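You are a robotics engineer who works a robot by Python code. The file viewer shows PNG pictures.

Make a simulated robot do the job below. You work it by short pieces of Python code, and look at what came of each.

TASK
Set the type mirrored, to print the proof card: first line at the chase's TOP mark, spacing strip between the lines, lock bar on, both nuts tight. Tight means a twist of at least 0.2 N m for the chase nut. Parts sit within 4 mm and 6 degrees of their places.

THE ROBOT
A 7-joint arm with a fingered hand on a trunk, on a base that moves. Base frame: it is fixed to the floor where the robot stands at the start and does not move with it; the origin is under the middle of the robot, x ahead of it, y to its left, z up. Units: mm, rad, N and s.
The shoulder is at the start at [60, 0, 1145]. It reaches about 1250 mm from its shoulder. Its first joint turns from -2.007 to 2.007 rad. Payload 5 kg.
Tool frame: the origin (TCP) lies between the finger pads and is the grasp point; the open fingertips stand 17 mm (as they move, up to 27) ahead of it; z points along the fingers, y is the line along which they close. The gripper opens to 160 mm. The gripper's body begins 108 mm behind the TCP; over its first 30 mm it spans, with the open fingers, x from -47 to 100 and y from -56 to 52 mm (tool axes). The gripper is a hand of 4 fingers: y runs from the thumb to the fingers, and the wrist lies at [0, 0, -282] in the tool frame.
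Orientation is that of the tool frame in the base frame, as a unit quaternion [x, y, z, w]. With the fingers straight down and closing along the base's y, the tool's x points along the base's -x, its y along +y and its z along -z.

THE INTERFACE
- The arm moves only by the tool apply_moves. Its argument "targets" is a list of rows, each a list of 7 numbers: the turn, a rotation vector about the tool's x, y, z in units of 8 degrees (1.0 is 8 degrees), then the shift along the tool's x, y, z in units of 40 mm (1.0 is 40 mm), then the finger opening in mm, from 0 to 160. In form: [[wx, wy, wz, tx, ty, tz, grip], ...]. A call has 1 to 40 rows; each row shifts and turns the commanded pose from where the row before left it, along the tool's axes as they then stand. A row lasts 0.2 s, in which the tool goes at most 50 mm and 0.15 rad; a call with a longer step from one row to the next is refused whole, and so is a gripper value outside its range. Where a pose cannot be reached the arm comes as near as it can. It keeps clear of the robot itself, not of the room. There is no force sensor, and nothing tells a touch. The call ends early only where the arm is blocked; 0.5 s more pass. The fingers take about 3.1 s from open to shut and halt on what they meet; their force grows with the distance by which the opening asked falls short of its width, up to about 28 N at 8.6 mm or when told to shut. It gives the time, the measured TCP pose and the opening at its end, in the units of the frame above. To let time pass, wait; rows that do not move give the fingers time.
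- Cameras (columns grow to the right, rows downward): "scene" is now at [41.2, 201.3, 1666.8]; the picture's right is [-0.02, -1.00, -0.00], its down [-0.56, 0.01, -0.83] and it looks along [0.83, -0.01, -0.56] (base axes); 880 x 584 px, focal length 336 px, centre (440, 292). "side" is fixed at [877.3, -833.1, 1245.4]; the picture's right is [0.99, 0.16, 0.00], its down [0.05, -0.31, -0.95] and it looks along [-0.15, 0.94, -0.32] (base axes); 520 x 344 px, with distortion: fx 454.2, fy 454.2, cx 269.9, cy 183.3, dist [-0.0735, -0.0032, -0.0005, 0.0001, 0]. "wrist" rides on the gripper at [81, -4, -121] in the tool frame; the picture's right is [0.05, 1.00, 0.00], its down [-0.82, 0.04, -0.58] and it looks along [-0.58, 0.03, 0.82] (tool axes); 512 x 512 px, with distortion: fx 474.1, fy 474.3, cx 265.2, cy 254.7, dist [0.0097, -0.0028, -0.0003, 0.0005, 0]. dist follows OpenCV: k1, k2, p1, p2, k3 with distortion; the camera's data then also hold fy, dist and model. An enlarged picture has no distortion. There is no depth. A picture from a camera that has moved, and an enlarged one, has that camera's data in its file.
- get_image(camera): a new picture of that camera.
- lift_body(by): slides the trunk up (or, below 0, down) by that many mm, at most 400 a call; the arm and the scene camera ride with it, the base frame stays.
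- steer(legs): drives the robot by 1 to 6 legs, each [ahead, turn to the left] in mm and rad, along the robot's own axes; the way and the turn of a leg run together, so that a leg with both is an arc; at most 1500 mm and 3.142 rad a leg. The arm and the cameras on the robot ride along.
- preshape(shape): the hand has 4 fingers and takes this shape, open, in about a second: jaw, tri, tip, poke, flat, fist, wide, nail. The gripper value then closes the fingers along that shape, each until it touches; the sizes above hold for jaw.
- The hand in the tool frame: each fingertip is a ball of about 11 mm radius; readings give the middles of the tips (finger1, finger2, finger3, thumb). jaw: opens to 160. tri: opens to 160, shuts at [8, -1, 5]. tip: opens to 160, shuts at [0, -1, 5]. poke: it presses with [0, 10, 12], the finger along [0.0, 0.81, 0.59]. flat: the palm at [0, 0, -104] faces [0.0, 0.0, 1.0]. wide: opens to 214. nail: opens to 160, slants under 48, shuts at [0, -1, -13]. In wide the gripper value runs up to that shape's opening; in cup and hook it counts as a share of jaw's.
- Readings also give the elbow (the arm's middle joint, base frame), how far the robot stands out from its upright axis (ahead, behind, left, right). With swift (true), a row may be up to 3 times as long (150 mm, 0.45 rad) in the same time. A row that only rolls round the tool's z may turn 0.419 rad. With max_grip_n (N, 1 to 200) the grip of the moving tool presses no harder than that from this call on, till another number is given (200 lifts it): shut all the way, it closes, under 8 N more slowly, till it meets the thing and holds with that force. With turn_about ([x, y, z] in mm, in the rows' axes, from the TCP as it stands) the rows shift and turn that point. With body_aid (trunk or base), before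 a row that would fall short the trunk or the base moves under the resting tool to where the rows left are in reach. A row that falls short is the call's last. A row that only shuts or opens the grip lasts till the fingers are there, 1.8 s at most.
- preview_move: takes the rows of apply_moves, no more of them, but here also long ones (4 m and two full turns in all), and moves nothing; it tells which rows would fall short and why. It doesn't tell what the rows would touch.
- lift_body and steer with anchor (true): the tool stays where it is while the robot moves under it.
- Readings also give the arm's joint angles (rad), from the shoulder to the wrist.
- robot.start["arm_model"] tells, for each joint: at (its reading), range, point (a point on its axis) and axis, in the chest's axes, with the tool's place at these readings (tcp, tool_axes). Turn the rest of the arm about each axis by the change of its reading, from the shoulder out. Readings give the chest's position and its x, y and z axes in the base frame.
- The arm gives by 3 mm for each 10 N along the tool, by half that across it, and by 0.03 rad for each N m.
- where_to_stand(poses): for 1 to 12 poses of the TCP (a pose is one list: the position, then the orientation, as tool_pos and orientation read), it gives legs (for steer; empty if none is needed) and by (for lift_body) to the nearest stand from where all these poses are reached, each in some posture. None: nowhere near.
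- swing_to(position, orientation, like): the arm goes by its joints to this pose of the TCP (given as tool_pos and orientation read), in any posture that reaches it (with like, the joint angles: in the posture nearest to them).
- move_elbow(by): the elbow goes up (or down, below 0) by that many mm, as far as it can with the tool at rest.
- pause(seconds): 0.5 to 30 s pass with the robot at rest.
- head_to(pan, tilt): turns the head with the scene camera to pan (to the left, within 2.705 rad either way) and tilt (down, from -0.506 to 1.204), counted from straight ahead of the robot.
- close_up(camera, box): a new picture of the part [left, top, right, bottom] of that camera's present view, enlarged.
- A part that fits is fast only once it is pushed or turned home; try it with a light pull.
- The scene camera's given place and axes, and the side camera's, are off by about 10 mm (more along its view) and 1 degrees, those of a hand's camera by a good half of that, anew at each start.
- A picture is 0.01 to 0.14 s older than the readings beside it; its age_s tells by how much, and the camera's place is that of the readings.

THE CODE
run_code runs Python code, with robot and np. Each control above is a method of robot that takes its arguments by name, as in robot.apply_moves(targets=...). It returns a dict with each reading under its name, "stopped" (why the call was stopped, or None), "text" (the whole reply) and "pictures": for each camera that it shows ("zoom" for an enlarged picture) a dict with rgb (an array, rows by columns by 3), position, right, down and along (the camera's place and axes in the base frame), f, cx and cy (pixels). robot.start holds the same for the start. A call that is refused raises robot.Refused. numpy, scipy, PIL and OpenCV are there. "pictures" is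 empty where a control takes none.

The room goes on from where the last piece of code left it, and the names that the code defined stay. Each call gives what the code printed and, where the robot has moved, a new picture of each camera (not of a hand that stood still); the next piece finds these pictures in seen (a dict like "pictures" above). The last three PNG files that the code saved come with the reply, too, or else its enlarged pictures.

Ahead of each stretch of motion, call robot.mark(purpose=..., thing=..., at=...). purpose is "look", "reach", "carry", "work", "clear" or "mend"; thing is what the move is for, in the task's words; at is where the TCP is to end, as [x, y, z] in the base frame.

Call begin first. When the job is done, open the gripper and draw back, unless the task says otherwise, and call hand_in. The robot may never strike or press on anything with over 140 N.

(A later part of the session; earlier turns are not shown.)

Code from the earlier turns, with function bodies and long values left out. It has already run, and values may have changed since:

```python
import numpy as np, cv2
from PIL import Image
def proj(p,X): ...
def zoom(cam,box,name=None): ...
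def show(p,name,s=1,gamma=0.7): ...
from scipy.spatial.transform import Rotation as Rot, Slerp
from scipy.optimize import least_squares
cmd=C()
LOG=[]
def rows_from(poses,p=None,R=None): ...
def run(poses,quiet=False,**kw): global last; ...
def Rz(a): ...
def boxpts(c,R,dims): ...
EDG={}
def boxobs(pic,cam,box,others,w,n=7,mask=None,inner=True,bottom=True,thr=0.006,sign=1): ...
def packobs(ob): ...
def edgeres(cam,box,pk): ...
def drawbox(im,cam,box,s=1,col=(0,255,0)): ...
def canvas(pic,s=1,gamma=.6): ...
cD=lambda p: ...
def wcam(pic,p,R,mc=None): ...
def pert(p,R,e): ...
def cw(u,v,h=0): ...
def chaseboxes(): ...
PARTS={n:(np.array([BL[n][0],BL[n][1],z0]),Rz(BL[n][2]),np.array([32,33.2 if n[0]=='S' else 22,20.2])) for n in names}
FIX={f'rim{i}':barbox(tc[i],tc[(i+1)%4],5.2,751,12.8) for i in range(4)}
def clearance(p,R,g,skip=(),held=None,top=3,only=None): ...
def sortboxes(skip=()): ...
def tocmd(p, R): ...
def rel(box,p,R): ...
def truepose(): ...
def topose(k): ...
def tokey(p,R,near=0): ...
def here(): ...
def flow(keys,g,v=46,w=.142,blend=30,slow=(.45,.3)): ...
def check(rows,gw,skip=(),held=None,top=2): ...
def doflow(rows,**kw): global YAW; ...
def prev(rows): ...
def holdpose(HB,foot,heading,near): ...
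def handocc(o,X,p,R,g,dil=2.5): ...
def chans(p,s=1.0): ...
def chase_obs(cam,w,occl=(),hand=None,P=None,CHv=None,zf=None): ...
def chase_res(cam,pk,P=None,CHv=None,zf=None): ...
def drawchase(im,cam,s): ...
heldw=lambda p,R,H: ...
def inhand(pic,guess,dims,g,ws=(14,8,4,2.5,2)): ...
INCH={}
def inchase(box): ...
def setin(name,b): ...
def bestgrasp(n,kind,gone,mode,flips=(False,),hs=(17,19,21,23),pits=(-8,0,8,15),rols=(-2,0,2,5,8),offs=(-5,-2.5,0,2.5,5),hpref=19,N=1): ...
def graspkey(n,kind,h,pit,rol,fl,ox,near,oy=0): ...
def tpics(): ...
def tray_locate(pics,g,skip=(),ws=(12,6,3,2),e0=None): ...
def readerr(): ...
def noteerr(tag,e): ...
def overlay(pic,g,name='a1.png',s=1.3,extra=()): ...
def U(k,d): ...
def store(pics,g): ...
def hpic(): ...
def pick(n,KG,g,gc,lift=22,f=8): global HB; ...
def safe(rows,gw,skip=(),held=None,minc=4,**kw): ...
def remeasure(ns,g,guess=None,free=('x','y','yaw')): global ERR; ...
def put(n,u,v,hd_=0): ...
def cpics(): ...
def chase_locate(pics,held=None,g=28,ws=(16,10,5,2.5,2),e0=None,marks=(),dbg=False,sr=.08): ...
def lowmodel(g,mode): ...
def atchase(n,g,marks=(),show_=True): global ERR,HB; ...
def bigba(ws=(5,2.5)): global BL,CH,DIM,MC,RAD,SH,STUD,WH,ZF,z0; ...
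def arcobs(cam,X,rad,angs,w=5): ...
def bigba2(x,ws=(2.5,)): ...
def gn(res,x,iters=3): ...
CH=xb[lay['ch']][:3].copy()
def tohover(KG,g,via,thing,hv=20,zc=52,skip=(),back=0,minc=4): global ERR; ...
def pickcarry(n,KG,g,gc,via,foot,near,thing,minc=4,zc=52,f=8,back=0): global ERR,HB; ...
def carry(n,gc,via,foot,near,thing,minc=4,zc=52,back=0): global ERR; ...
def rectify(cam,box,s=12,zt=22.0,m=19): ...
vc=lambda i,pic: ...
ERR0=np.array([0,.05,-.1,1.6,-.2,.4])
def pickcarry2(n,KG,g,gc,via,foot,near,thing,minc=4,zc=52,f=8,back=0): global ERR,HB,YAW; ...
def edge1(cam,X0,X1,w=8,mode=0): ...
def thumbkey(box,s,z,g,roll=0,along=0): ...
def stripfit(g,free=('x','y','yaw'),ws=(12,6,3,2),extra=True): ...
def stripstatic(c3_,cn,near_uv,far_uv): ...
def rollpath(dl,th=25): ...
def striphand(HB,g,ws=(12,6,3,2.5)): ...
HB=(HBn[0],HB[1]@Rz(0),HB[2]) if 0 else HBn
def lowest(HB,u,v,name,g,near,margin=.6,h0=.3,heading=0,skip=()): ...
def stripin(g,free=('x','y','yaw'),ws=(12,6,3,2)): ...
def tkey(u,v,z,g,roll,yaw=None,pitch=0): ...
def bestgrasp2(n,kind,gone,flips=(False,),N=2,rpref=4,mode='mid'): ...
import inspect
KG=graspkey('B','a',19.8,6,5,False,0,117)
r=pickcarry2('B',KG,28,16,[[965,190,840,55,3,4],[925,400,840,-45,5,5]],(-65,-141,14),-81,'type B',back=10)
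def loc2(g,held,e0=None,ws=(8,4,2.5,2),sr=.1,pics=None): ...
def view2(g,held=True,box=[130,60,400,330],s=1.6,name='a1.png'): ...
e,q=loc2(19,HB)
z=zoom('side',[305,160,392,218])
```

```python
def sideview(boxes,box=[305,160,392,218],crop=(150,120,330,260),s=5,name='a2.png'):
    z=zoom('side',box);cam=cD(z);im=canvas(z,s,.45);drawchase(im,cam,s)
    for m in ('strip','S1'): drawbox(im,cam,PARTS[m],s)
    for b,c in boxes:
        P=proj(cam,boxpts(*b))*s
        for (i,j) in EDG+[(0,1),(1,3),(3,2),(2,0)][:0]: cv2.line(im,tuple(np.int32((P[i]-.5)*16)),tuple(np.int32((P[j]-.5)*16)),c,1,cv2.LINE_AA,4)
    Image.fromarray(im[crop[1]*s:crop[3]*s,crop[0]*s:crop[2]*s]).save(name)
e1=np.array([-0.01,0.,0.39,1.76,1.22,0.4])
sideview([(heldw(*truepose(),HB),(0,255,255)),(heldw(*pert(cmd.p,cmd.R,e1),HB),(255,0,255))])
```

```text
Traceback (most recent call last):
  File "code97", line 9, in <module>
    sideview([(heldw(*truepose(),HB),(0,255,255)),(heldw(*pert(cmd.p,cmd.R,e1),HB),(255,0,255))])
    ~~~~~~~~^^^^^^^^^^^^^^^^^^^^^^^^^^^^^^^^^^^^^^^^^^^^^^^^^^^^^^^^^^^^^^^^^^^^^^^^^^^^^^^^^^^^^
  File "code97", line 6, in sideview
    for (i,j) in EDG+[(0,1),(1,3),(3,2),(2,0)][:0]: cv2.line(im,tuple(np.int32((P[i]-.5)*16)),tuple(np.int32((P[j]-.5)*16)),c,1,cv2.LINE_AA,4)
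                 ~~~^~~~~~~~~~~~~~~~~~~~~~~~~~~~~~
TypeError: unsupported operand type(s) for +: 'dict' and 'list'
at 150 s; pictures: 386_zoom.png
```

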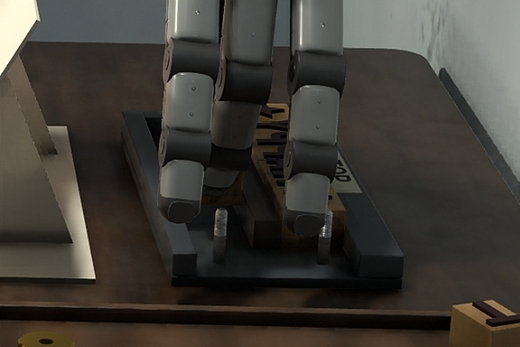

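```python
def sideview(boxes,box=[305,160,392,218],crop=(165,150,305,270),s=7,name='a2.png'):
    z=zoom('side',box);cam=cD(z);im=canvas(z,s,.45);drawchase(im,cam,s)
    for m in ('strip',): drawbox(im,cam,PARTS[m],s)
    for b,c in boxes:
        P=proj(cam,boxpts(*b))*s
        for (i,j) in EDG: cv2.line(im,tuple(np.int32((P[i]-.5)*16)),tuple(np.int32((P[j]-.5)*16)),c,1,cv2.LINE_AA,4)
    Image.fromarray(im[crop[1]*s:crop[3]*s,crop[0]*s:crop[2]*s]).save(name)
sideview([(heldw(*truepose(),HB),(0,255,255)),(heldw(*pert(cmd.p,cmd.R,e1),HB),(255,0,255))])
```

```text
at 150 s; pictures: a2.png
```

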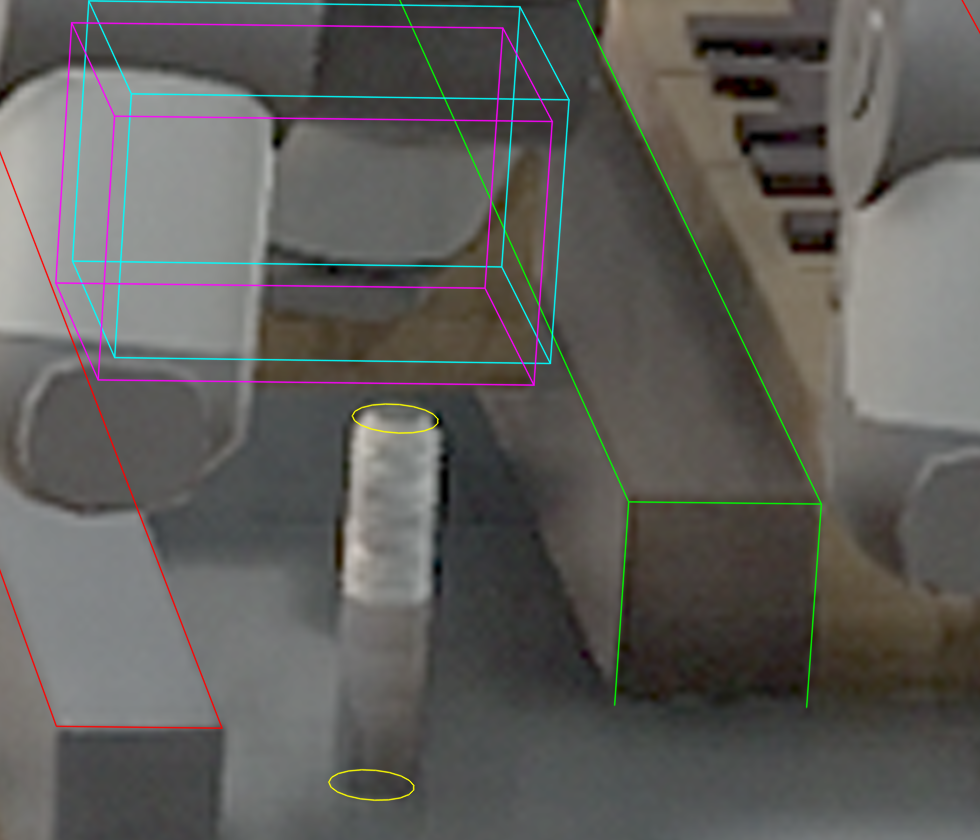

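```python
ERR=e1+[0,0,-.05,0,.4,-.1]
def lower2(n,v,g_open,near=-81,hend=0.0,u0=-62.3,u1=-62.7):
    hb=inchase(heldw(*truepose(),HB))
    k1=holdpose(HB,cw(u0,v,min(13.6,hb[2])),CH[2],near);k2=holdpose(HB,cw(u0,v,9),CH[2],near);k3=holdpose(HB,cw(u1,v,hend),CH[2],near)
    print(hb,k3,clearance(*topose(k3),g_open,skip=[n],top=3))
    rows=[(k1,cmd.g),(k1,cmd.g)]+[(k2,cmd.g),((k2+k3)/2,cmd.g),(k3*.85+k2*.15,cmd.g),(k3,cmd.g)]
    return doflow(rows)
r=lower2('B',-141,27)
print(inchase(heldw(*truepose(),HB)))
sideview([(heldw(*truepose(),HB),(0,255,255))],crop=(165,150,305,280));view2(19)
```

```text
[ -64.25 -138.39   13.93    0.56   -0.27   -0.79] [890.72 483.55 780.27 -80.78   5.68   4.22] [(3.2, 'thumb', 'cFLOOR'), (3.4, 'finger', 'stud2'), (4.5, 'thumb', 'strip')]
t 151.7 pos [891.9, 482.6, 780.8] dp [2.94 0.67 0.83] dr [0.16 0.18 0.09] grip 19.6 q [-0.707, 0.92, -0.527, 1.815, 0.602, 0.7, 1.358] stopped None
[ -62.7 -141.     0.     0.    -0.     0. ]
at 152 s; pictures: scene, wrist, side, a2.png, a1.png
```

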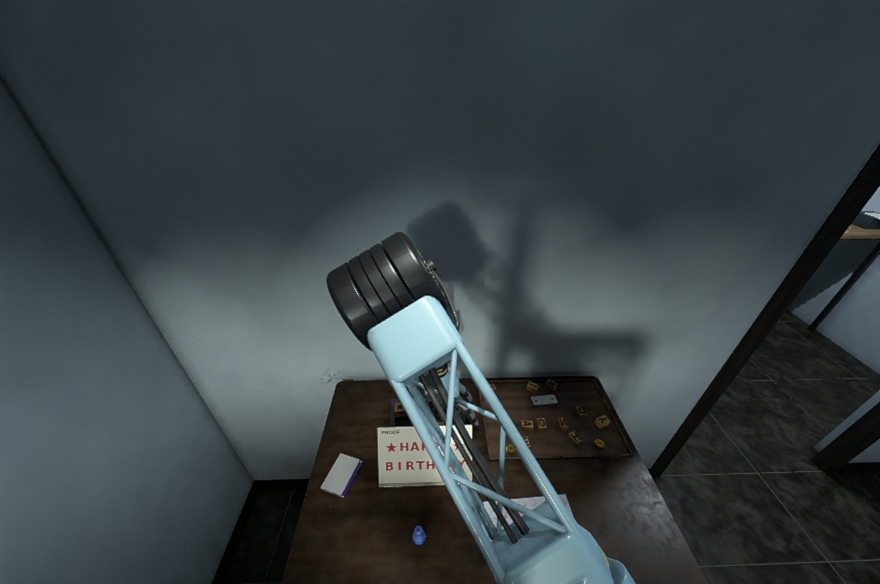

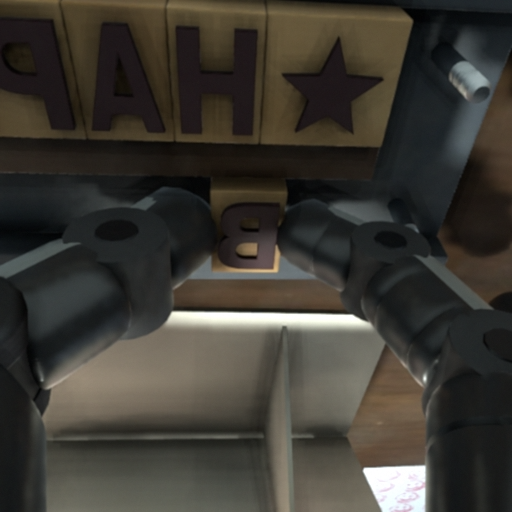

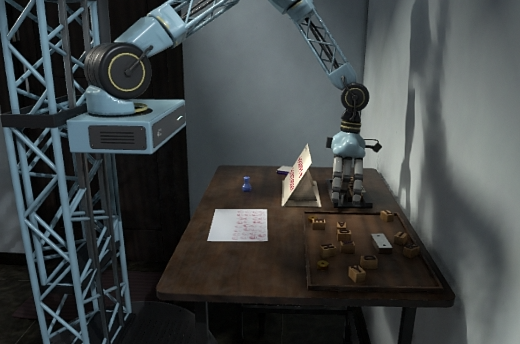

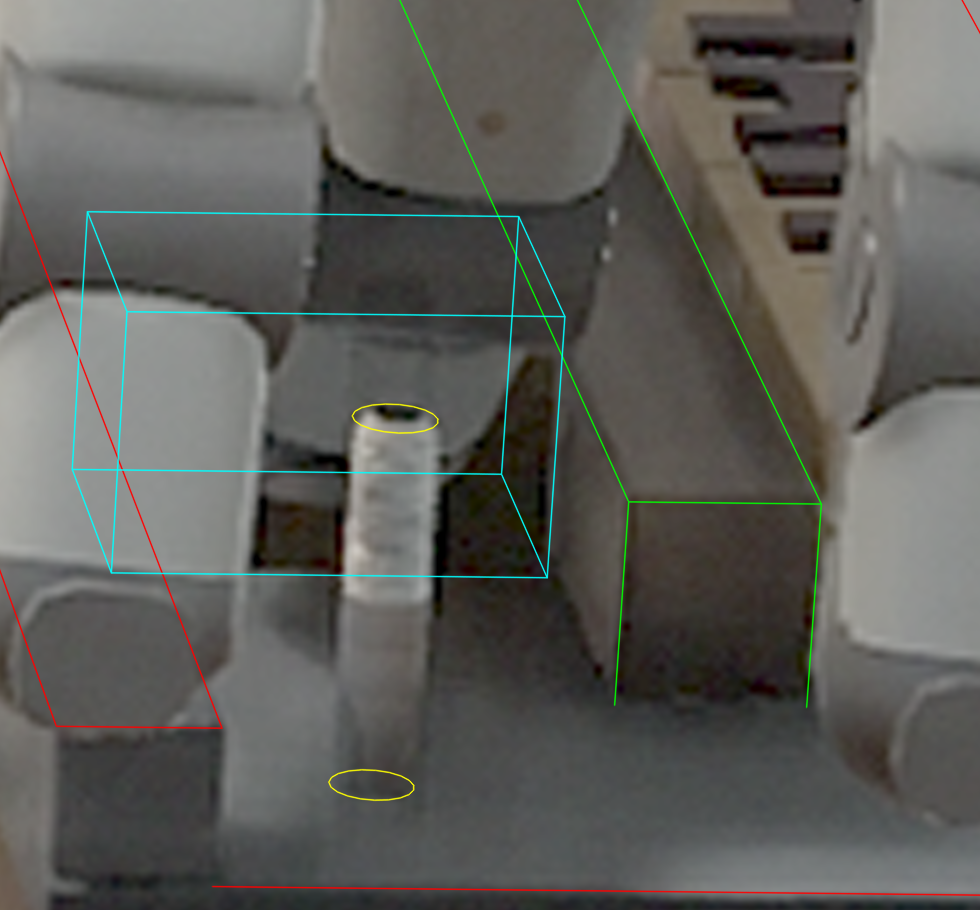

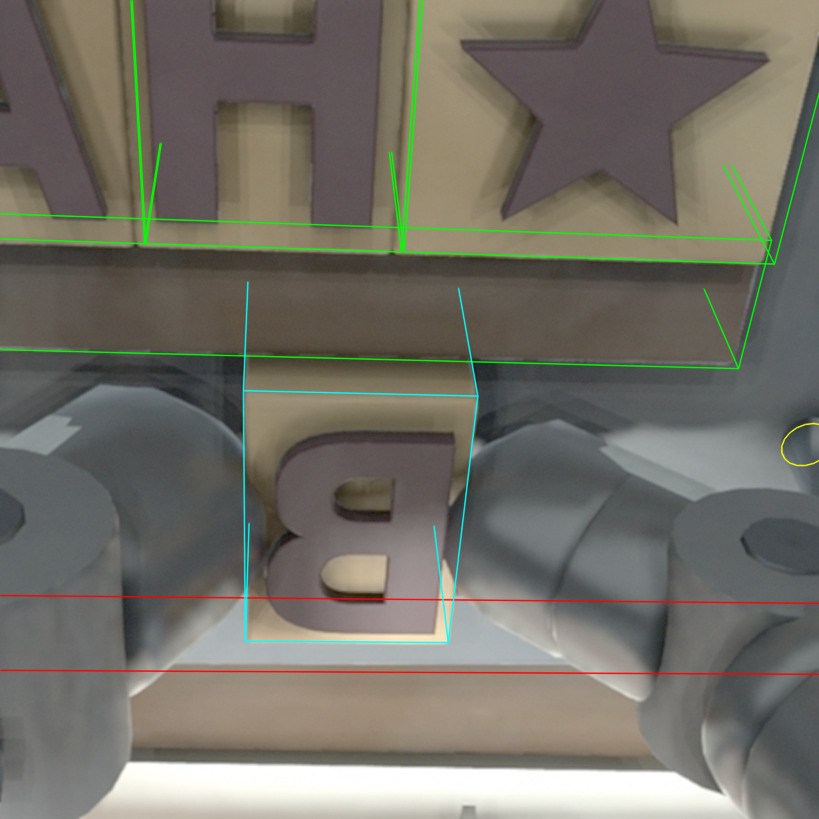

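```python
def holdtilt(HB,u,v,h,tilt,near=-81,hdg=0):
    """hand pose with the held sort leaning by tilt about its left foot edge (fingers' side raised)"""
    Rb=Rz(CH[2]+hdg)@Rot.from_euler('x',-tilt,degrees=True).as_matrix();w=HB[2][1]
    foot=cw(u,v+w/2,h)-Rb@[0,w/2,0];R=Rb@HB[1].T
    return tokey(foot-R@HB[0],R,near)
def options(n,gone,v,rpref=7,N=3,near=None):
    for r_ in bestgrasp2(n,'a',gone,N=N,rpref=rpref):
        sc,fl,h,pit,rol,ox,oy,c=r_;K=graspkey(n,'a',h,pit,rol,fl,ox,near,oy=oy);print(n,r_[:7],c,K)
        c,R=rel(PARTS[n],*topose(K));H_=(c,R,sortboxes()[n][2])
        for t in (0,2,4,6,8):
            k=holdtilt(H_,-62.6,v,.2,t);print('     tilt',t,k[3:],clearance(*topose(k),27,skip=[n]+list(gone),top=3))
put('B',-62.7,-141)
options('I',[],-92.5,near=154,N=2)
options('R',['I'],-44,near=137,N=2)
```

```text
I (np.float64(1.6), False, 20, 0, 0, 2, 1) [(1.5, 'thumb', 'rim1'), (5.0, 'finger', 'bar'), (6.0, 'thumb', 'tray')] [1040.79  195.12  779.34  154.11    0.      0.  ]
     tilt 0 [-80.75   0.     0.  ] [(-2.9, 'finger', 'B'), (-1.7, 'spare', 'cNEAR'), (0.3, 'spare', 'S1')]
     tilt 2 [-80.75  -0.     2.  ] [(-1.2, 'finger', 'B'), (0.5, 'spare', 'S1'), (2.0, 'spare', 'cNEAR')]
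     tilt 4 [-80.75  -0.     4.  ] [(0.4, 'finger', 'B'), (1.7, 'spare', 'S1'), (2.4, 'thumb', 'strip')]
     tilt 6 [-80.75  -0.     6.  ] [(2.0, 'finger', 'B'), (2.2, 'thumb', 'strip'), (3.7, 'spare', 'S1')]
     tilt 8 [-80.75  -0.     8.  ] [(2.1, 'thumb', 'strip'), (3.5, 'finger', 'B'), (3.8, 'thumb', 'cFLOOR')]
I (np.float64(1.48), False, 21, 0, 0, 2, 1) [(2.3, 'thumb', 'rim1'), (5.5, 'finger', 'bar'), (7.0, 'thumb', 'tray')] [1040.79  195.12  780.34  154.11    0.      0.  ]
     tilt 0 [-80.75   0.     0.  ] [(-2.2, 'finger', 'B'), (-0.7, 'spare', 'cNEAR'), (0.4, 'spare', 'S1')]
     tilt 2 [-80.75  -0.     2.  ] [(-0.5, 'finger', 'B'), (0.9, 'spare', 'S1'), (2.9, 'thumb', 'strip')]
     tilt 4 [-80.75  -0.     4.  ] [(1.0, 'finger', 'B'), (2.3, 'spare', 'S1'), (2.7, 'thumb', 'strip')]
     tilt 6 [-80.75  -0.     6.  ] [(2.5, 'thumb', 'strip'), (2.6, 'finger', 'B'), (4.5, 'spare', 'S1')]
     tilt 8 [-80.75  -0.     8.  ] [(2.3, 'thumb', 'strip'), (4.3, 'finger', 'B'), (4.8, 'thumb', 'cFLOOR')]
R (np.float64(0.69), False, 22, 5, -3, 0, 0) [(0.8, 'thumb', 'rim1'), (4.8, 'mid', 'bar'), (7.3, 'finger', 'tray')] [1059.3   132.45  781.31  137.45    5.     -3.  ]
     tilt 0 [-80.75   5.    -3.  ] [(-11.0, 'spare', 'strip'), (-10.0, 'spare', 'H2'), (-5.8, 'spare', 'S1')]
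     tilt 2 [-80.92   5.    -0.99] [(-10.0, 'spare', 'H2'), (-7.3, 'spare', 'strip'), (-5.2, 'spare', 'S1')]
     tilt 4 [-81.1    4.99   1.02] [(-8.1, 'spare', 'H2'), (-3.9, 'spare', 'S1'), (-3.6, 'spare', 'strip')]
     tilt 6 [-81.27   4.97   3.02] [(-4.7, 'spare', 'H2'), (-1.2, 'spare', 'S1'), (0.0, 'spare', 'strip')]
     tilt 8 [-81.44   4.95   5.03] [(-1.6, 'spare', 'H2'), (2.0, 'spare', 'S1'), (3.6, 'spare', 'strip')]
R (np.float64(0.59), False, 22, 5, -3, 0, 1) [(0.8, 'thumb', 'rim1'), (5.3, 'mid', 'bar'), (7.3, 'finger', 'tray')] [1058.56  133.13  781.31  137.45    5.     -3.  ]
     tilt 0 [-80.75   5.    -3.  ] [(-11.0, 'spare', 'strip'), (-10.0, 'spare', 'H2'), (-6.8, 'spare', 'S1')]
     tilt 2 [-80.92   5.    -0.99] [(-10.0, 'spare', 'H2'), (-7.3, 'spare', 'strip'), (-6.2, 'spare', 'S1')]
     tilt 4 [-81.1    4.99   1.02] [(-8.0, 'spare', 'H2'), (-4.8, 'spare', 'S1'), (-3.6, 'spare', 'strip')]
     tilt 6 [-81.27   4.97   3.02] [(-4.6, 'spare', 'H2'), (-1.9, 'spare', 'S1'), (0.1, 'spare', 'strip')]
     tilt 8 [-81.44   4.95   5.03] [(-1.5, 'spare', 'H2'), (1.5, 'spare', 'S1'), (3.8, 'spare', 'strip')]
at 152 s; pictures: none, as the robot has not moved
```

```python
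print([j['range'] for j in robot.start['arm_model']['joints']] if 'joints' in robot.start['arm_model'] else robot.start['arm_model'])
print(last["joints allow a turn about the tool's z of"])
for n,a,near in (('I',(20.5,0,0,2,1),-206),('R',(23.3,3,0,0,0),-223)):
    K=graspkey(n,'a',a[0],a[1],a[2],False,a[3],near,oy=a[4]);print(n,K,clearance(*topose(K),0,skip=[n],top=4,only=lowmodel(27,'mid')))
    rows=flow([U(here(),52),[925,380,840,-110,2,2],[1000,230,840,near+20,0,0],U(K,55)-[10,0,0,0,0,0],U(K,20)],27)
    print(check(rows,27,['B']),prev(rows))
    print(robot.preview_move(targets=rows_from([(*tocmd(*topose(q)),g) for q,g in rows]))['text'])
```

```text
{'at': [0.96691, 0.35168, 0.47194, 1.91637, -0.19757, 0.91874, -1.96995], 'range': [[-1.95477, 1.95477], [-0.31416, 2.70526], [-2.56563, 2.56563], [0.03491, 2.56563], [-2.86234, 2.86234], [-2.00713, 2.00713], [-3.00197, 3.00197]], 'point': [[59.9, 0.1, -99.9], [59.9, 0.1, 0.1], [89.2, -42.4, 140.7], [194.2, -160.0, 455.5], [322.6, -223.4, 399.7], [552.2, -320.1, 209.6], [552.2, -320.1, 139.6]], 'axis': [[0.0001, -0.0001, -1.0], [0.8232, 0.5678, 0.0], [0.1955, -0.2835, 0.9388], [0.4908, 0.8571, 0.1566], [0.7326, -0.3087, -0.6067], [0.3887, 0.9214, 0.0005], [0.0004, 0.0004, -1.0]], 'slides': [False, False, False, False, False, False, False], 'tcp': [552.3, -320.0, -72.1], 'tool_axes': [[-1.0, 0.0, -0.0004], [0.0, 1.0, 0.0004], [0.0004, 0.0004, -1.0]]}
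[2.094, -5.76]
I [1040.79  195.12  779.84 -205.89    0.      0.  ] [(1.9, 'thumb', 'rim1'), (5.3, 'finger', 'bar'), (6.5, 'thumb', 'tray'), (7.7, 'palm', 'WALL')]
([(7.7, 'palm', 'WALL', 19), (8.8, 'thumb', 'strip', 1), (9.8, 'finger', 'stud2', 1), (9.8, 'thumb', 'cNEAR', 1), (12.8, 'thumb', 'I', 19), (17.9, 'thumb', 'table', 1)], 19) every row is in reach
every row is in reach
fingertips at the last pose, as now bent (base frame): [[943.0, 209.0, 797.0], [1025.0, 201.0, 795.0], [970.0, 262.0, 796.0], [1061.0, 184.0, 797.0]]
R [1059.61  132.4   782.63 -222.55    3.     -0.  ] [(0.6, 'thumb', 'rim1'), (2.7, 'palm', 'WALL'), (9.0, 'thumb', 'tray'), (9.6, 'mid', 'bar')]
([(2.7, 'palm', 'WALL', 21), (8.9, 'thumb', 'strip', 1), (9.8, 'thumb', 'cNEAR', 1), (9.9, 'finger', 'stud2', 1), (14.8, 'finger', 'R', 21), (17.5, 'spare', 'bar', 21)], 21) every row is in reach
every row is in reach
fingertips at the last pose, as now bent (base frame): [[970.0, 174.0, 798.0], [1047.0, 143.0, 798.0], [1011.0, 217.0, 801.0], [1076.0, 116.0, 800.0]]
at 152 s; pictures: scene, wrist, side
```

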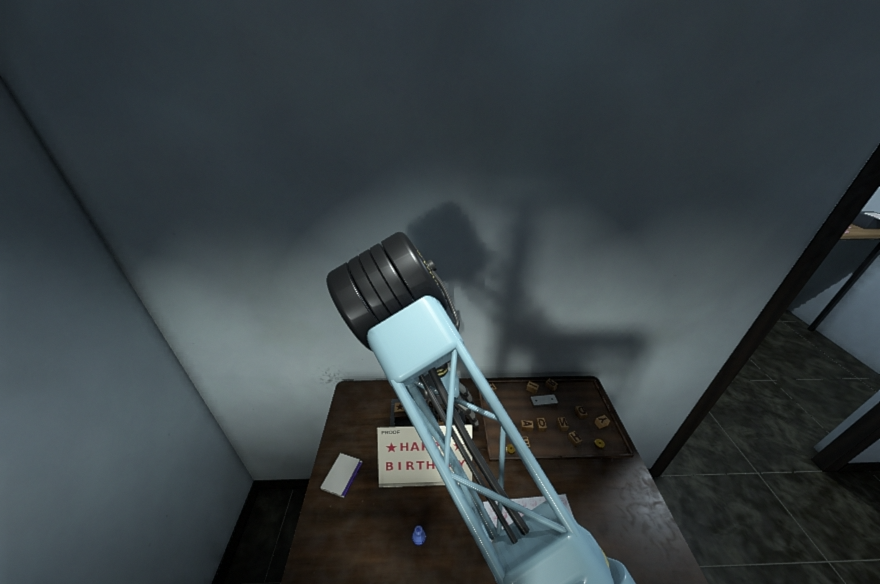

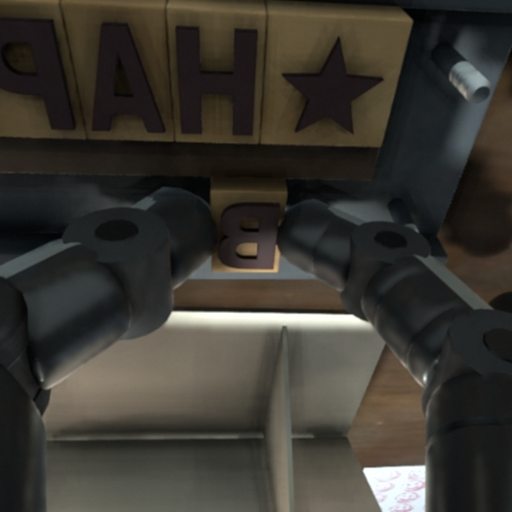

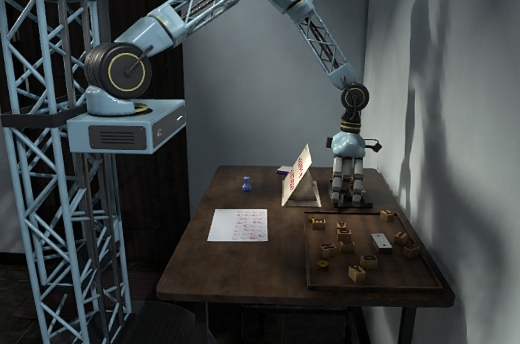

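```python
def release(g,thing):
    h=here();robot.mark(purpose='clear',thing=thing,at=[float(x) for x in h[:3]+[0,0,30]]);return doflow([(h,g)],quiet=True)
r=release(27,'type B');print(r['grip_width'])
KG=graspkey('I','a',20.8,0,0,False,2,-206,oy=1)
r=tohover(KG,27,[[925,380,840,-112,2,2],[1000,235,840,-188,0,0]],'type I',back=8)
```

```text
27.0
clear [(2.4, 'thumb', 'B', 1), (7.7, 'palm', 'WALL', 19), (8.3, 'finger', 'stud2', 1), (9.1, 'thumb', 'strip', 1)] 19 every row is in reach
t 157.5 pos [1041.3, 195.0, 800.2] dp [ 2.11 -0.32  0.46] dr [ 0.1   0.11 -0.04] grip 27.4 q [-0.417, 1.138, -0.916, 1.62, 1.073, 0.963, 2.81] stopped None
[ 0.3  -0.03 -0.11  1.34  0.43  0.9 ] (85, 0.33) [ 0.1   0.11 -0.04  2.11 -0.32  0.46]
at 158 s; pictures: scene, wrist, side, a1.png
```

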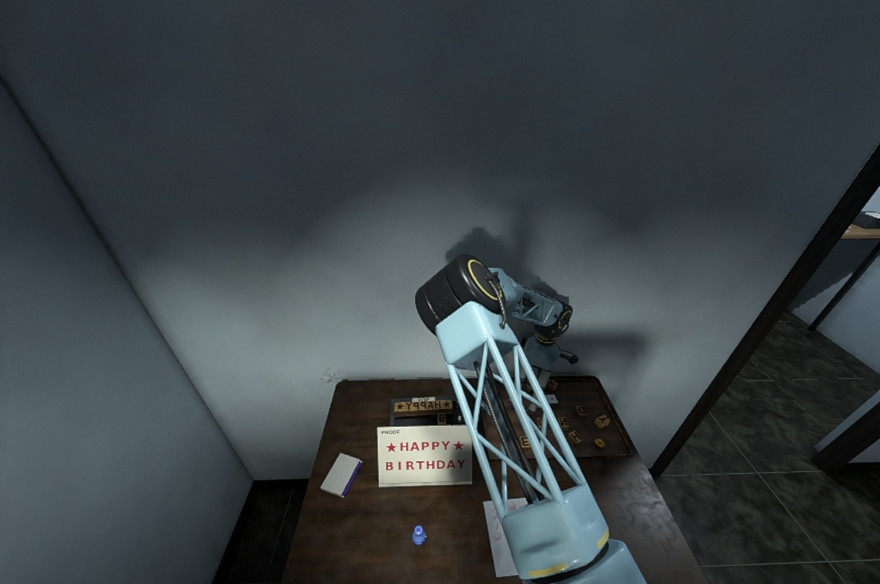

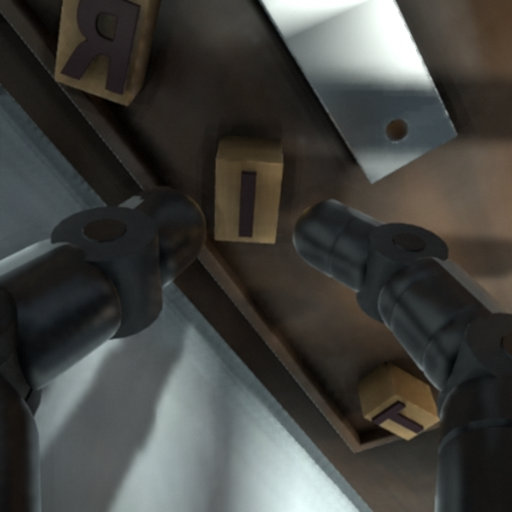

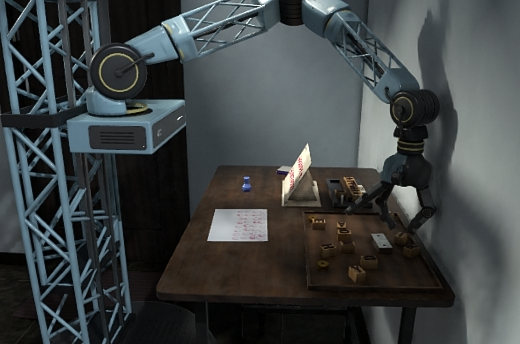

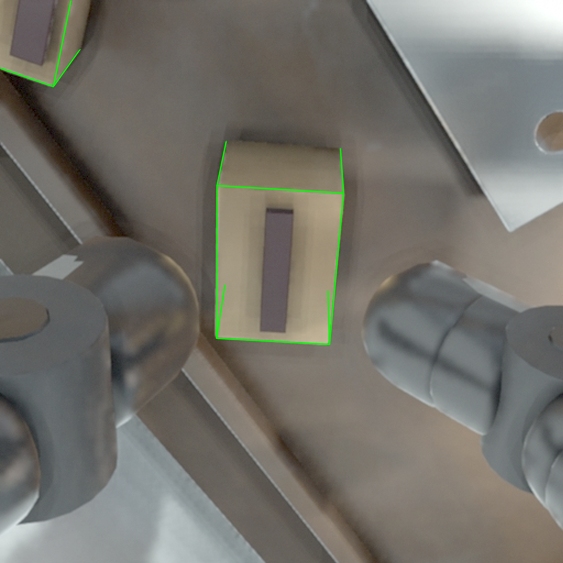

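```python
src=inspect.getsource(pickcarry2).replace('def pickcarry2(n,KG,g,gc,via,foot,near,thing,minc=4,zc=52,f=8,back=0)','def pickcarry3(n,KG,g,gc,via,foot,tilt,thing,near=-81,minc=4,zc=52,f=8,back=0)').replace('kp=holdpose(HB,cw(*foot),CH[2],near)','kp=holdtilt(HB,*foot,tilt,near)')
exec(src)
c,R=rel(PARTS['I'],*topose(KG));H_=(c,R,sortboxes()['I'][2])
for v in (-88,-90,-92):
  for t in (4,5,6,7):
    k=holdtilt(H_,-62.6,v,.2,t);print(v,t,clearance(*topose(k),27,skip=['I'],top=3))
r=pickcarry3('I',KG,27,16,[[1000,260,840,-185,0,0],[925,420,840,-105,0,4]],(-65,-90,14),6,'type I',back=8)
print(r['grip_width'])
def atchase2(n,g):
    global HB,ERR
    HB,x_,q2=inhand(hpic(),HB,HB[2],g,ws=(10,5,2.5,2));cp=cpics()
    e,q=chase_locate(cp,HB,g,e0=(readerr()+ERR0)/2);e2,q3=loc2(g,HB,pics=cp)
    print('hand',x_,q2,'\nread',readerr(),'\nchase',e,q,inchase(heldw(*pert(cmd.p,cmd.R,e),HB)),'\nloc2',e2,q3,inchase(heldw(*pert(cmd.p,cmd.R,e2),HB)))
    ERR=e;view2(g);sideview([(heldw(*truepose(),HB),(0,255,255))],crop=(150,120,290,250));return e,e2
if r['grip_width']>17: e,e2=atchase2('I',19)
```

```text
-88 4 [(-0.5, 'spare', 'S1'), (2.6, 'thumb', 'strip'), (4.4, 'finger', 'B')]
-88 5 [(0.6, 'spare', 'S1'), (2.5, 'thumb', 'strip'), (5.3, 'finger', 'B')]
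-88 6 [(1.9, 'spare', 'S1'), (2.5, 'thumb', 'strip'), (5.2, 'thumb', 'cFLOOR')]
-88 7 [(2.4, 'thumb', 'strip'), (3.3, 'spare', 'S1'), (4.9, 'thumb', 'cFLOOR')]
-90 4 [(0.6, 'spare', 'S1'), (2.6, 'thumb', 'strip'), (2.9, 'finger', 'B')]
-90 5 [(1.8, 'spare', 'S1'), (2.5, 'thumb', 'strip'), (3.8, 'finger', 'B')]
-90 6 [(2.5, 'thumb', 'strip'), (2.9, 'spare', 'S1'), (4.5, 'finger', 'B')]
-90 7 [(2.4, 'thumb', 'strip'), (4.1, 'spare', 'S1'), (4.9, 'thumb', 'cFLOOR')]
-92 4 [(1.3, 'finger', 'B'), (1.9, 'spare', 'S1'), (2.6, 'thumb', 'strip')]
-92 5 [(2.1, 'finger', 'B'), (2.5, 'thumb', 'strip'), (2.9, 'spare', 'S1')]
-92 6 [(2.5, 'thumb', 'strip'), (2.9, 'finger', 'B'), (4.1, 'spare', 'S1')]
-92 7 [(2.4, 'thumb', 'strip'), (3.7, 'finger', 'B'), (4.9, 'thumb', 'cFLOOR')]
clear [(2.1, 'held', 'cNEAR', 19), (3.1, 'held', 'strip', 19), (9.2, 'palm', 'WALL', 1), (11.2, 'thumb', 'rim1', 1)] 19 every row is in reach
t 164.0 pos [882.4, 538.8, 797.7] dp [2.45 1.28 1.74] dr [ 0.15 -0.04 -0.39] grip 19.7 q [-0.846, 0.895, -0.562, 1.84, 0.6, 0.62, 1.471] stopped None
19.7
hand [ 0.77 -0.14  0.72 -0.27 -0.03  0.31] (75, 0.44) 
read [ 0.15 -0.04 -0.39  2.45  1.28  1.74] 
chase [ 0.14 -0.04 -0.39  2.45  0.61  1.11] (11, 0.07) [-64.32 -88.94  15.5   -1.03   0.04  -5.11] 
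loc2 [ 0.11 -0.01 -0.39  3.61  0.8   2.63] (87, 0.2) [-63.15 -88.95  17.03  -1.02   0.01  -5.13]
at 164 s; pictures: scene, wrist, side, a1.png, a2.png
```

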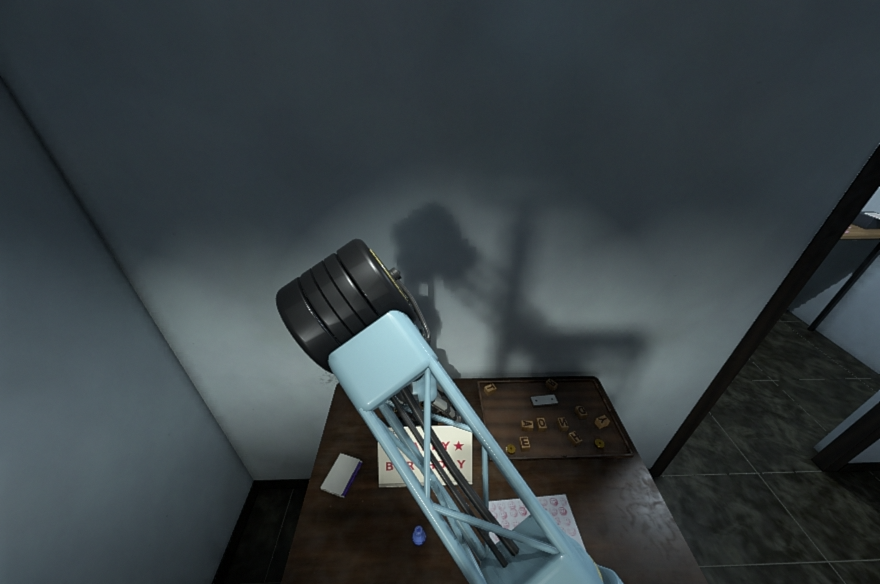

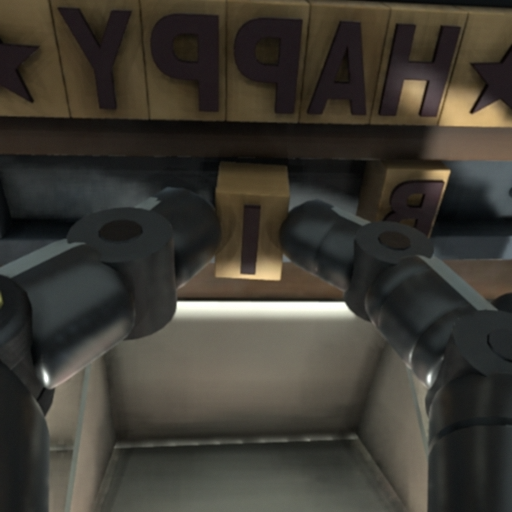

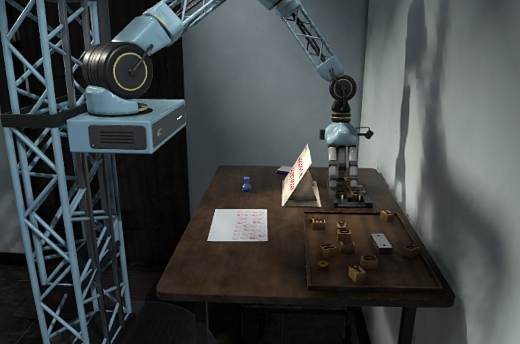

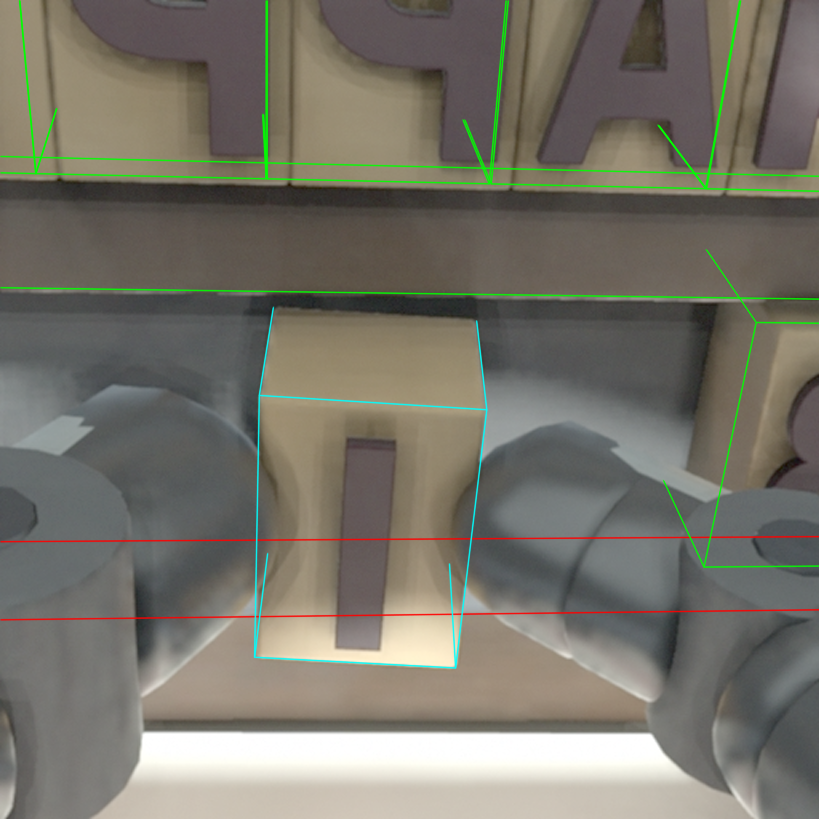

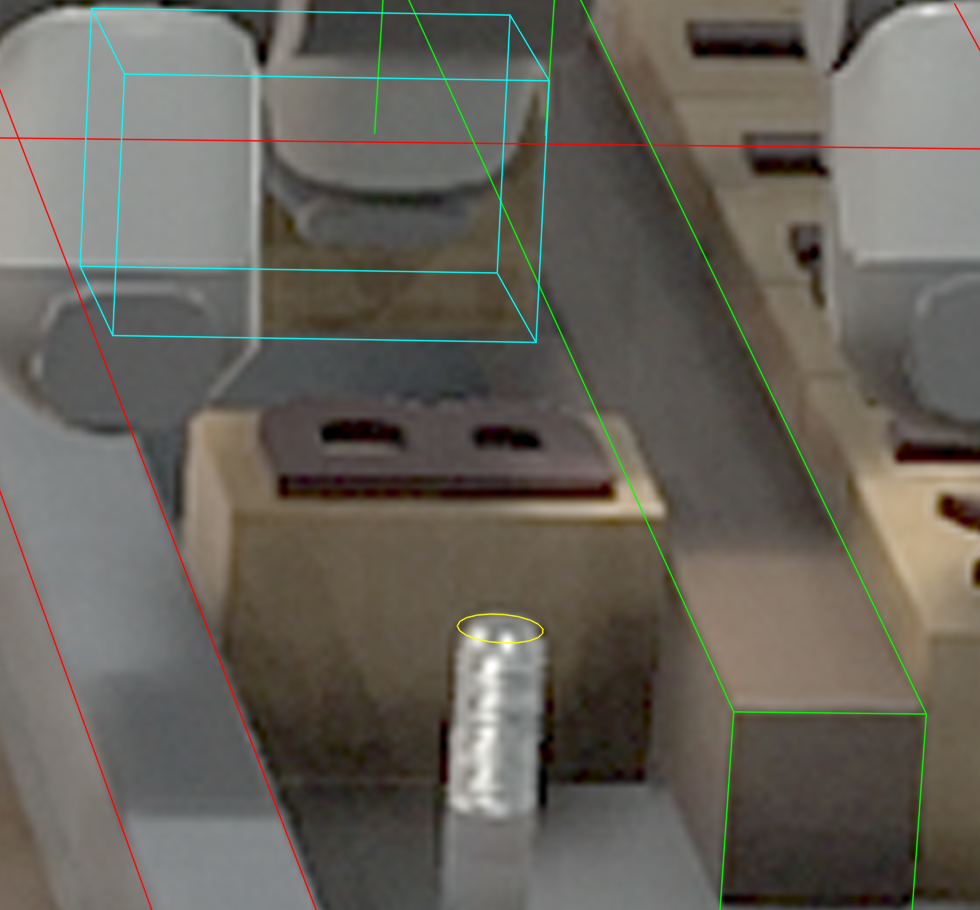

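```python
ERR=e+np.r_[0,0,0,Rz(CH[2])@[.3,2.2,-.4]]
def lower3(n,v,tilt,g_open=27,near=-81,hend=0.0,u0=-62.3,u1=-62.7):
    hb=inchase(heldw(*truepose(),HB));h0=hb[2]-11*abs(np.sin(np.radians(hb[5])))
    k1=holdtilt(HB,u0,v,min(13.6,h0),tilt,near);k2=holdtilt(HB,u0,v,9,tilt,near);k3=holdtilt(HB,u1,v,hend,tilt,near)
    c=clearance(*topose(k3),g_open,skip=[n],top=3);print(hb,k3,c)
    if c[0][0]<.8: raise RuntimeError('tight')
    rows=[((here()+k1)/2,cmd.g),(k1,cmd.g),(k1*.8+k2*.2,cmd.g)]+[(k2,cmd.g),((k2+k3)/2,cmd.g),(k3*.85+k2*.15,cmd.g),(k3,cmd.g)]
    return doflow(rows)
r=lower3('I',-91,5.3)
print(inchase(heldw(*truepose(),HB)))
e2,q=loc2(19,HB,e0=ERR,ws=(20,12,6,3,2));print(e2,q,ERR)
sideview([(heldw(*truepose(),HB),(0,255,255))],crop=(150,120,290,250));view2(19)
```

```text
[-64.02 -86.74  15.1   -1.03   0.04  -5.11] [884.28 536.53 782.57 -80.01  -0.07   6.07] [(2.6, 'thumb', 'strip'), (2.8, 'spare', 'S1'), (4.3, 'finger', 'B')]
t 165.6 pos [883.7, 534.9, 782.9] dp [1.81 1.2  1.04] dr [ 0.35 -0.23 -0.37] grip 19.7 q [-0.827, 0.911, -0.543, 1.84, 0.607, 0.593, 1.443] stopped None
[-62.7  -90.95   1.01  -0.     0.    -5.3 ]
[ 0.32 -0.12 -0.4   2.99  2.93  2.99] (74, 0.21) [ 0.14 -0.04 -0.39  2.39  2.83  0.71]
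at 166 s; pictures: scene, wrist, side, a2.png, a1.png
```

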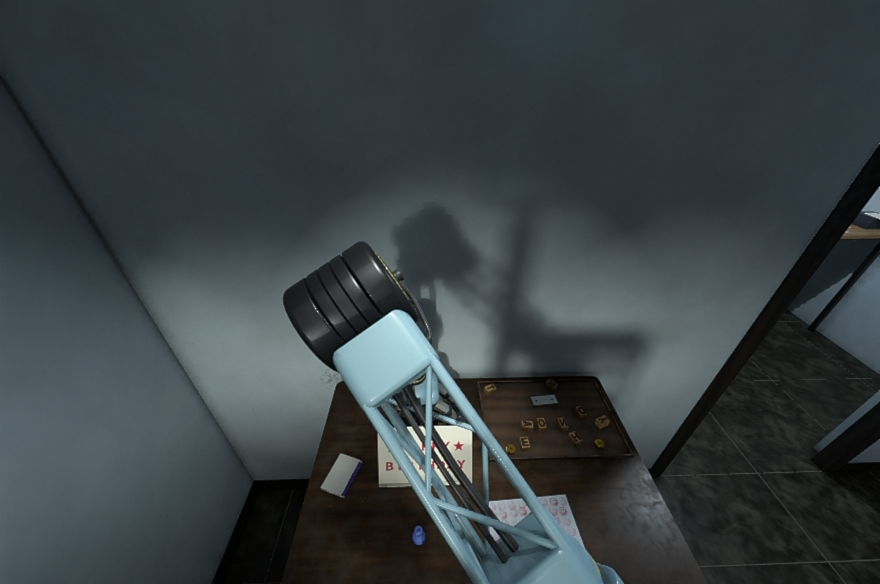

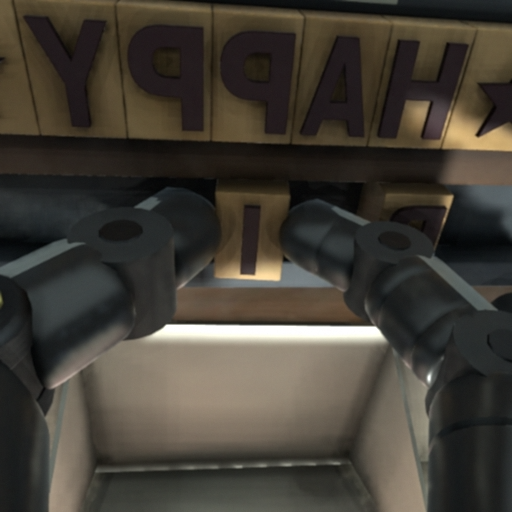

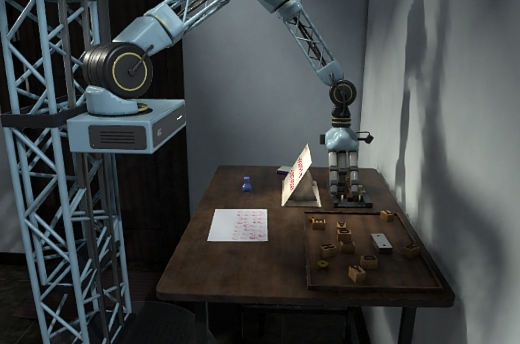

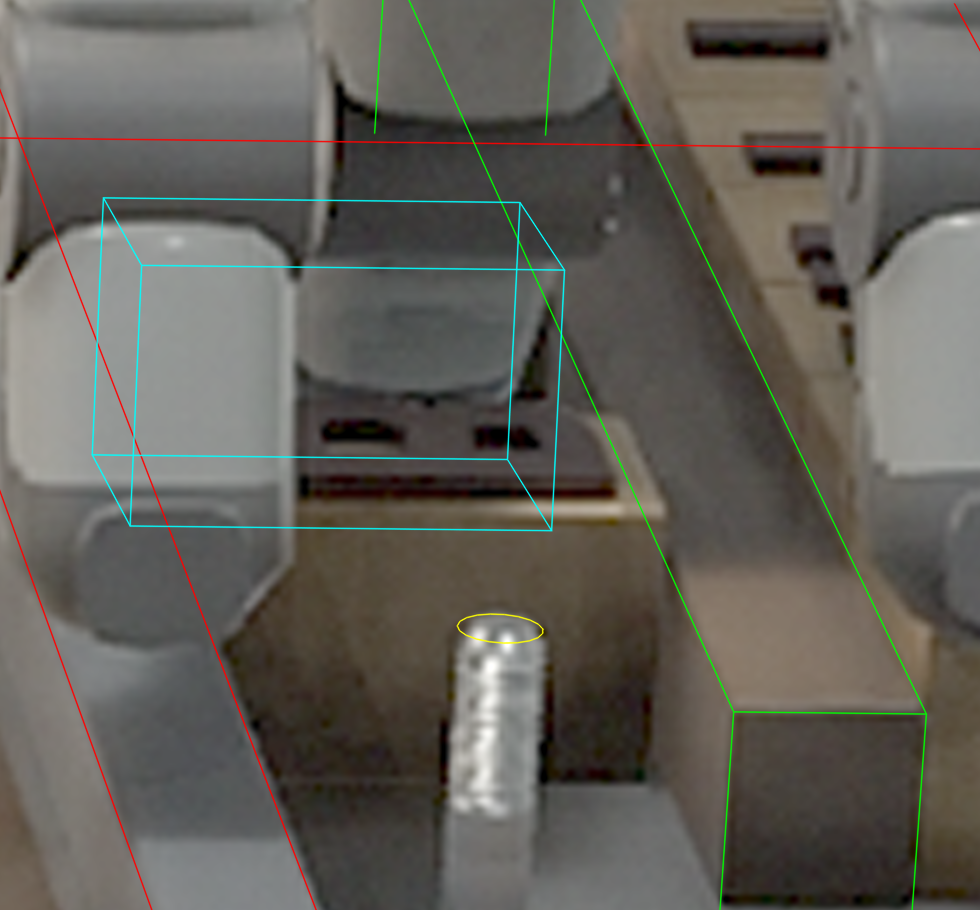

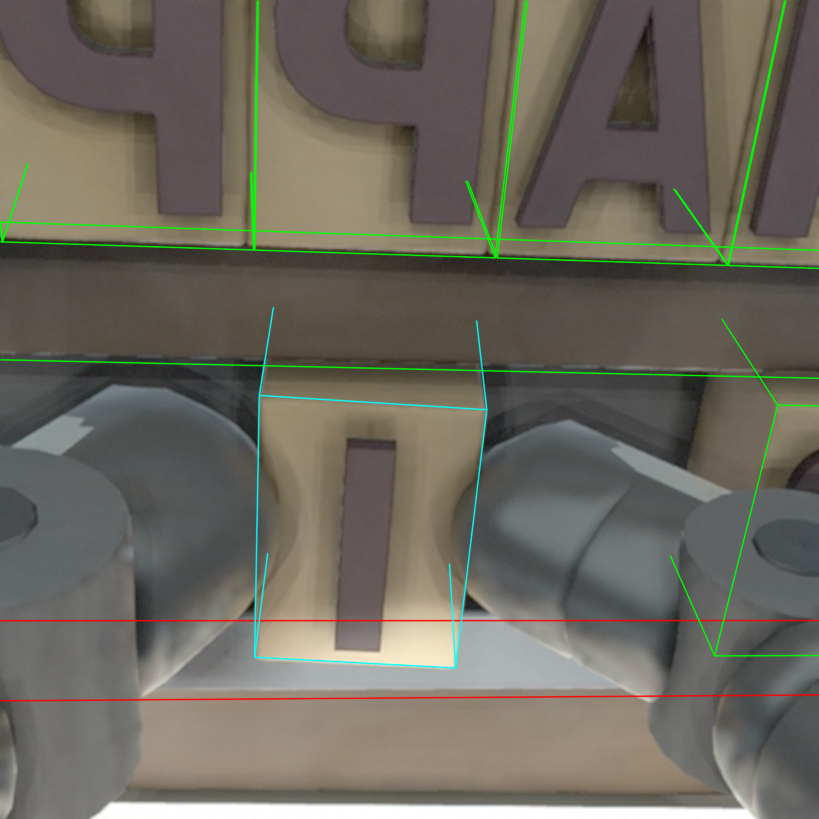

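```python
r=release(27,'type I');print(r['grip_width']);put('I',-62.7,-91.5)
for a in [(23,6,-1,0),(23,6,-1,2),(22.5,5,-2,2),(22,6,-2,3)]:
    K=graspkey('R','a',a[0],a[1],a[2],False,a[3],-223);print(a,clearance(*topose(K),0,skip=['R'],top=4,only=lowmodel(27,'both')))
KG=graspkey('R','a',23,6,-1,False,1,-223)
r=tohover(KG,27,[[925,400,840,-112,2,2],[1010,200,840,-200,4,0]],'type R',back=8)
```

```text
26.8
(23, 6, -1, 0) [(-3.5, 'spare', 'bar'), (0.8, 'thumb', 'rim1'), (8.2, 'spare', 'tray'), (9.1, 'palm', 'WALL')]
(23, 6, -1, 2) [(-2.1, 'spare', 'bar'), (0.9, 'thumb', 'rim1'), (8.2, 'spare', 'tray'), (10.6, 'palm', 'WALL')]
(22.5, 5, -2, 2) [(-2.8, 'spare', 'bar'), (0.9, 'thumb', 'rim1'), (6.6, 'spare', 'tray'), (9.9, 'spare', 'table')]
(22, 6, -2, 3) [(-2.3, 'spare', 'bar'), (0.8, 'thumb', 'rim1'), (5.6, 'spare', 'tray'), (8.9, 'spare', 'table')]
clear [(5.1, 'thumb', 'I', 1), (8.2, 'finger', 'B', 1), (8.8, 'thumb', 'strip', 1), (9.9, 'palm', 'WALL', 21)] 21 every row is in reach
t 171.9 pos [1057.9, 131.2, 803.7] dp [ 0.81 -0.53  1.79] dr [ 0.27 -0.03 -0.01] grip 27.2 q [-0.291, 1.131, -0.899, 1.613, 1.187, 0.956, 2.923] stopped None
[ 0.19 -0.   -0.08  0.34  0.25  0.53] (54, 0.35) [ 0.27 -0.03 -0.01  0.81 -0.53  1.79]
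at 172 s; pictures: scene, wrist, side, a1.png
```

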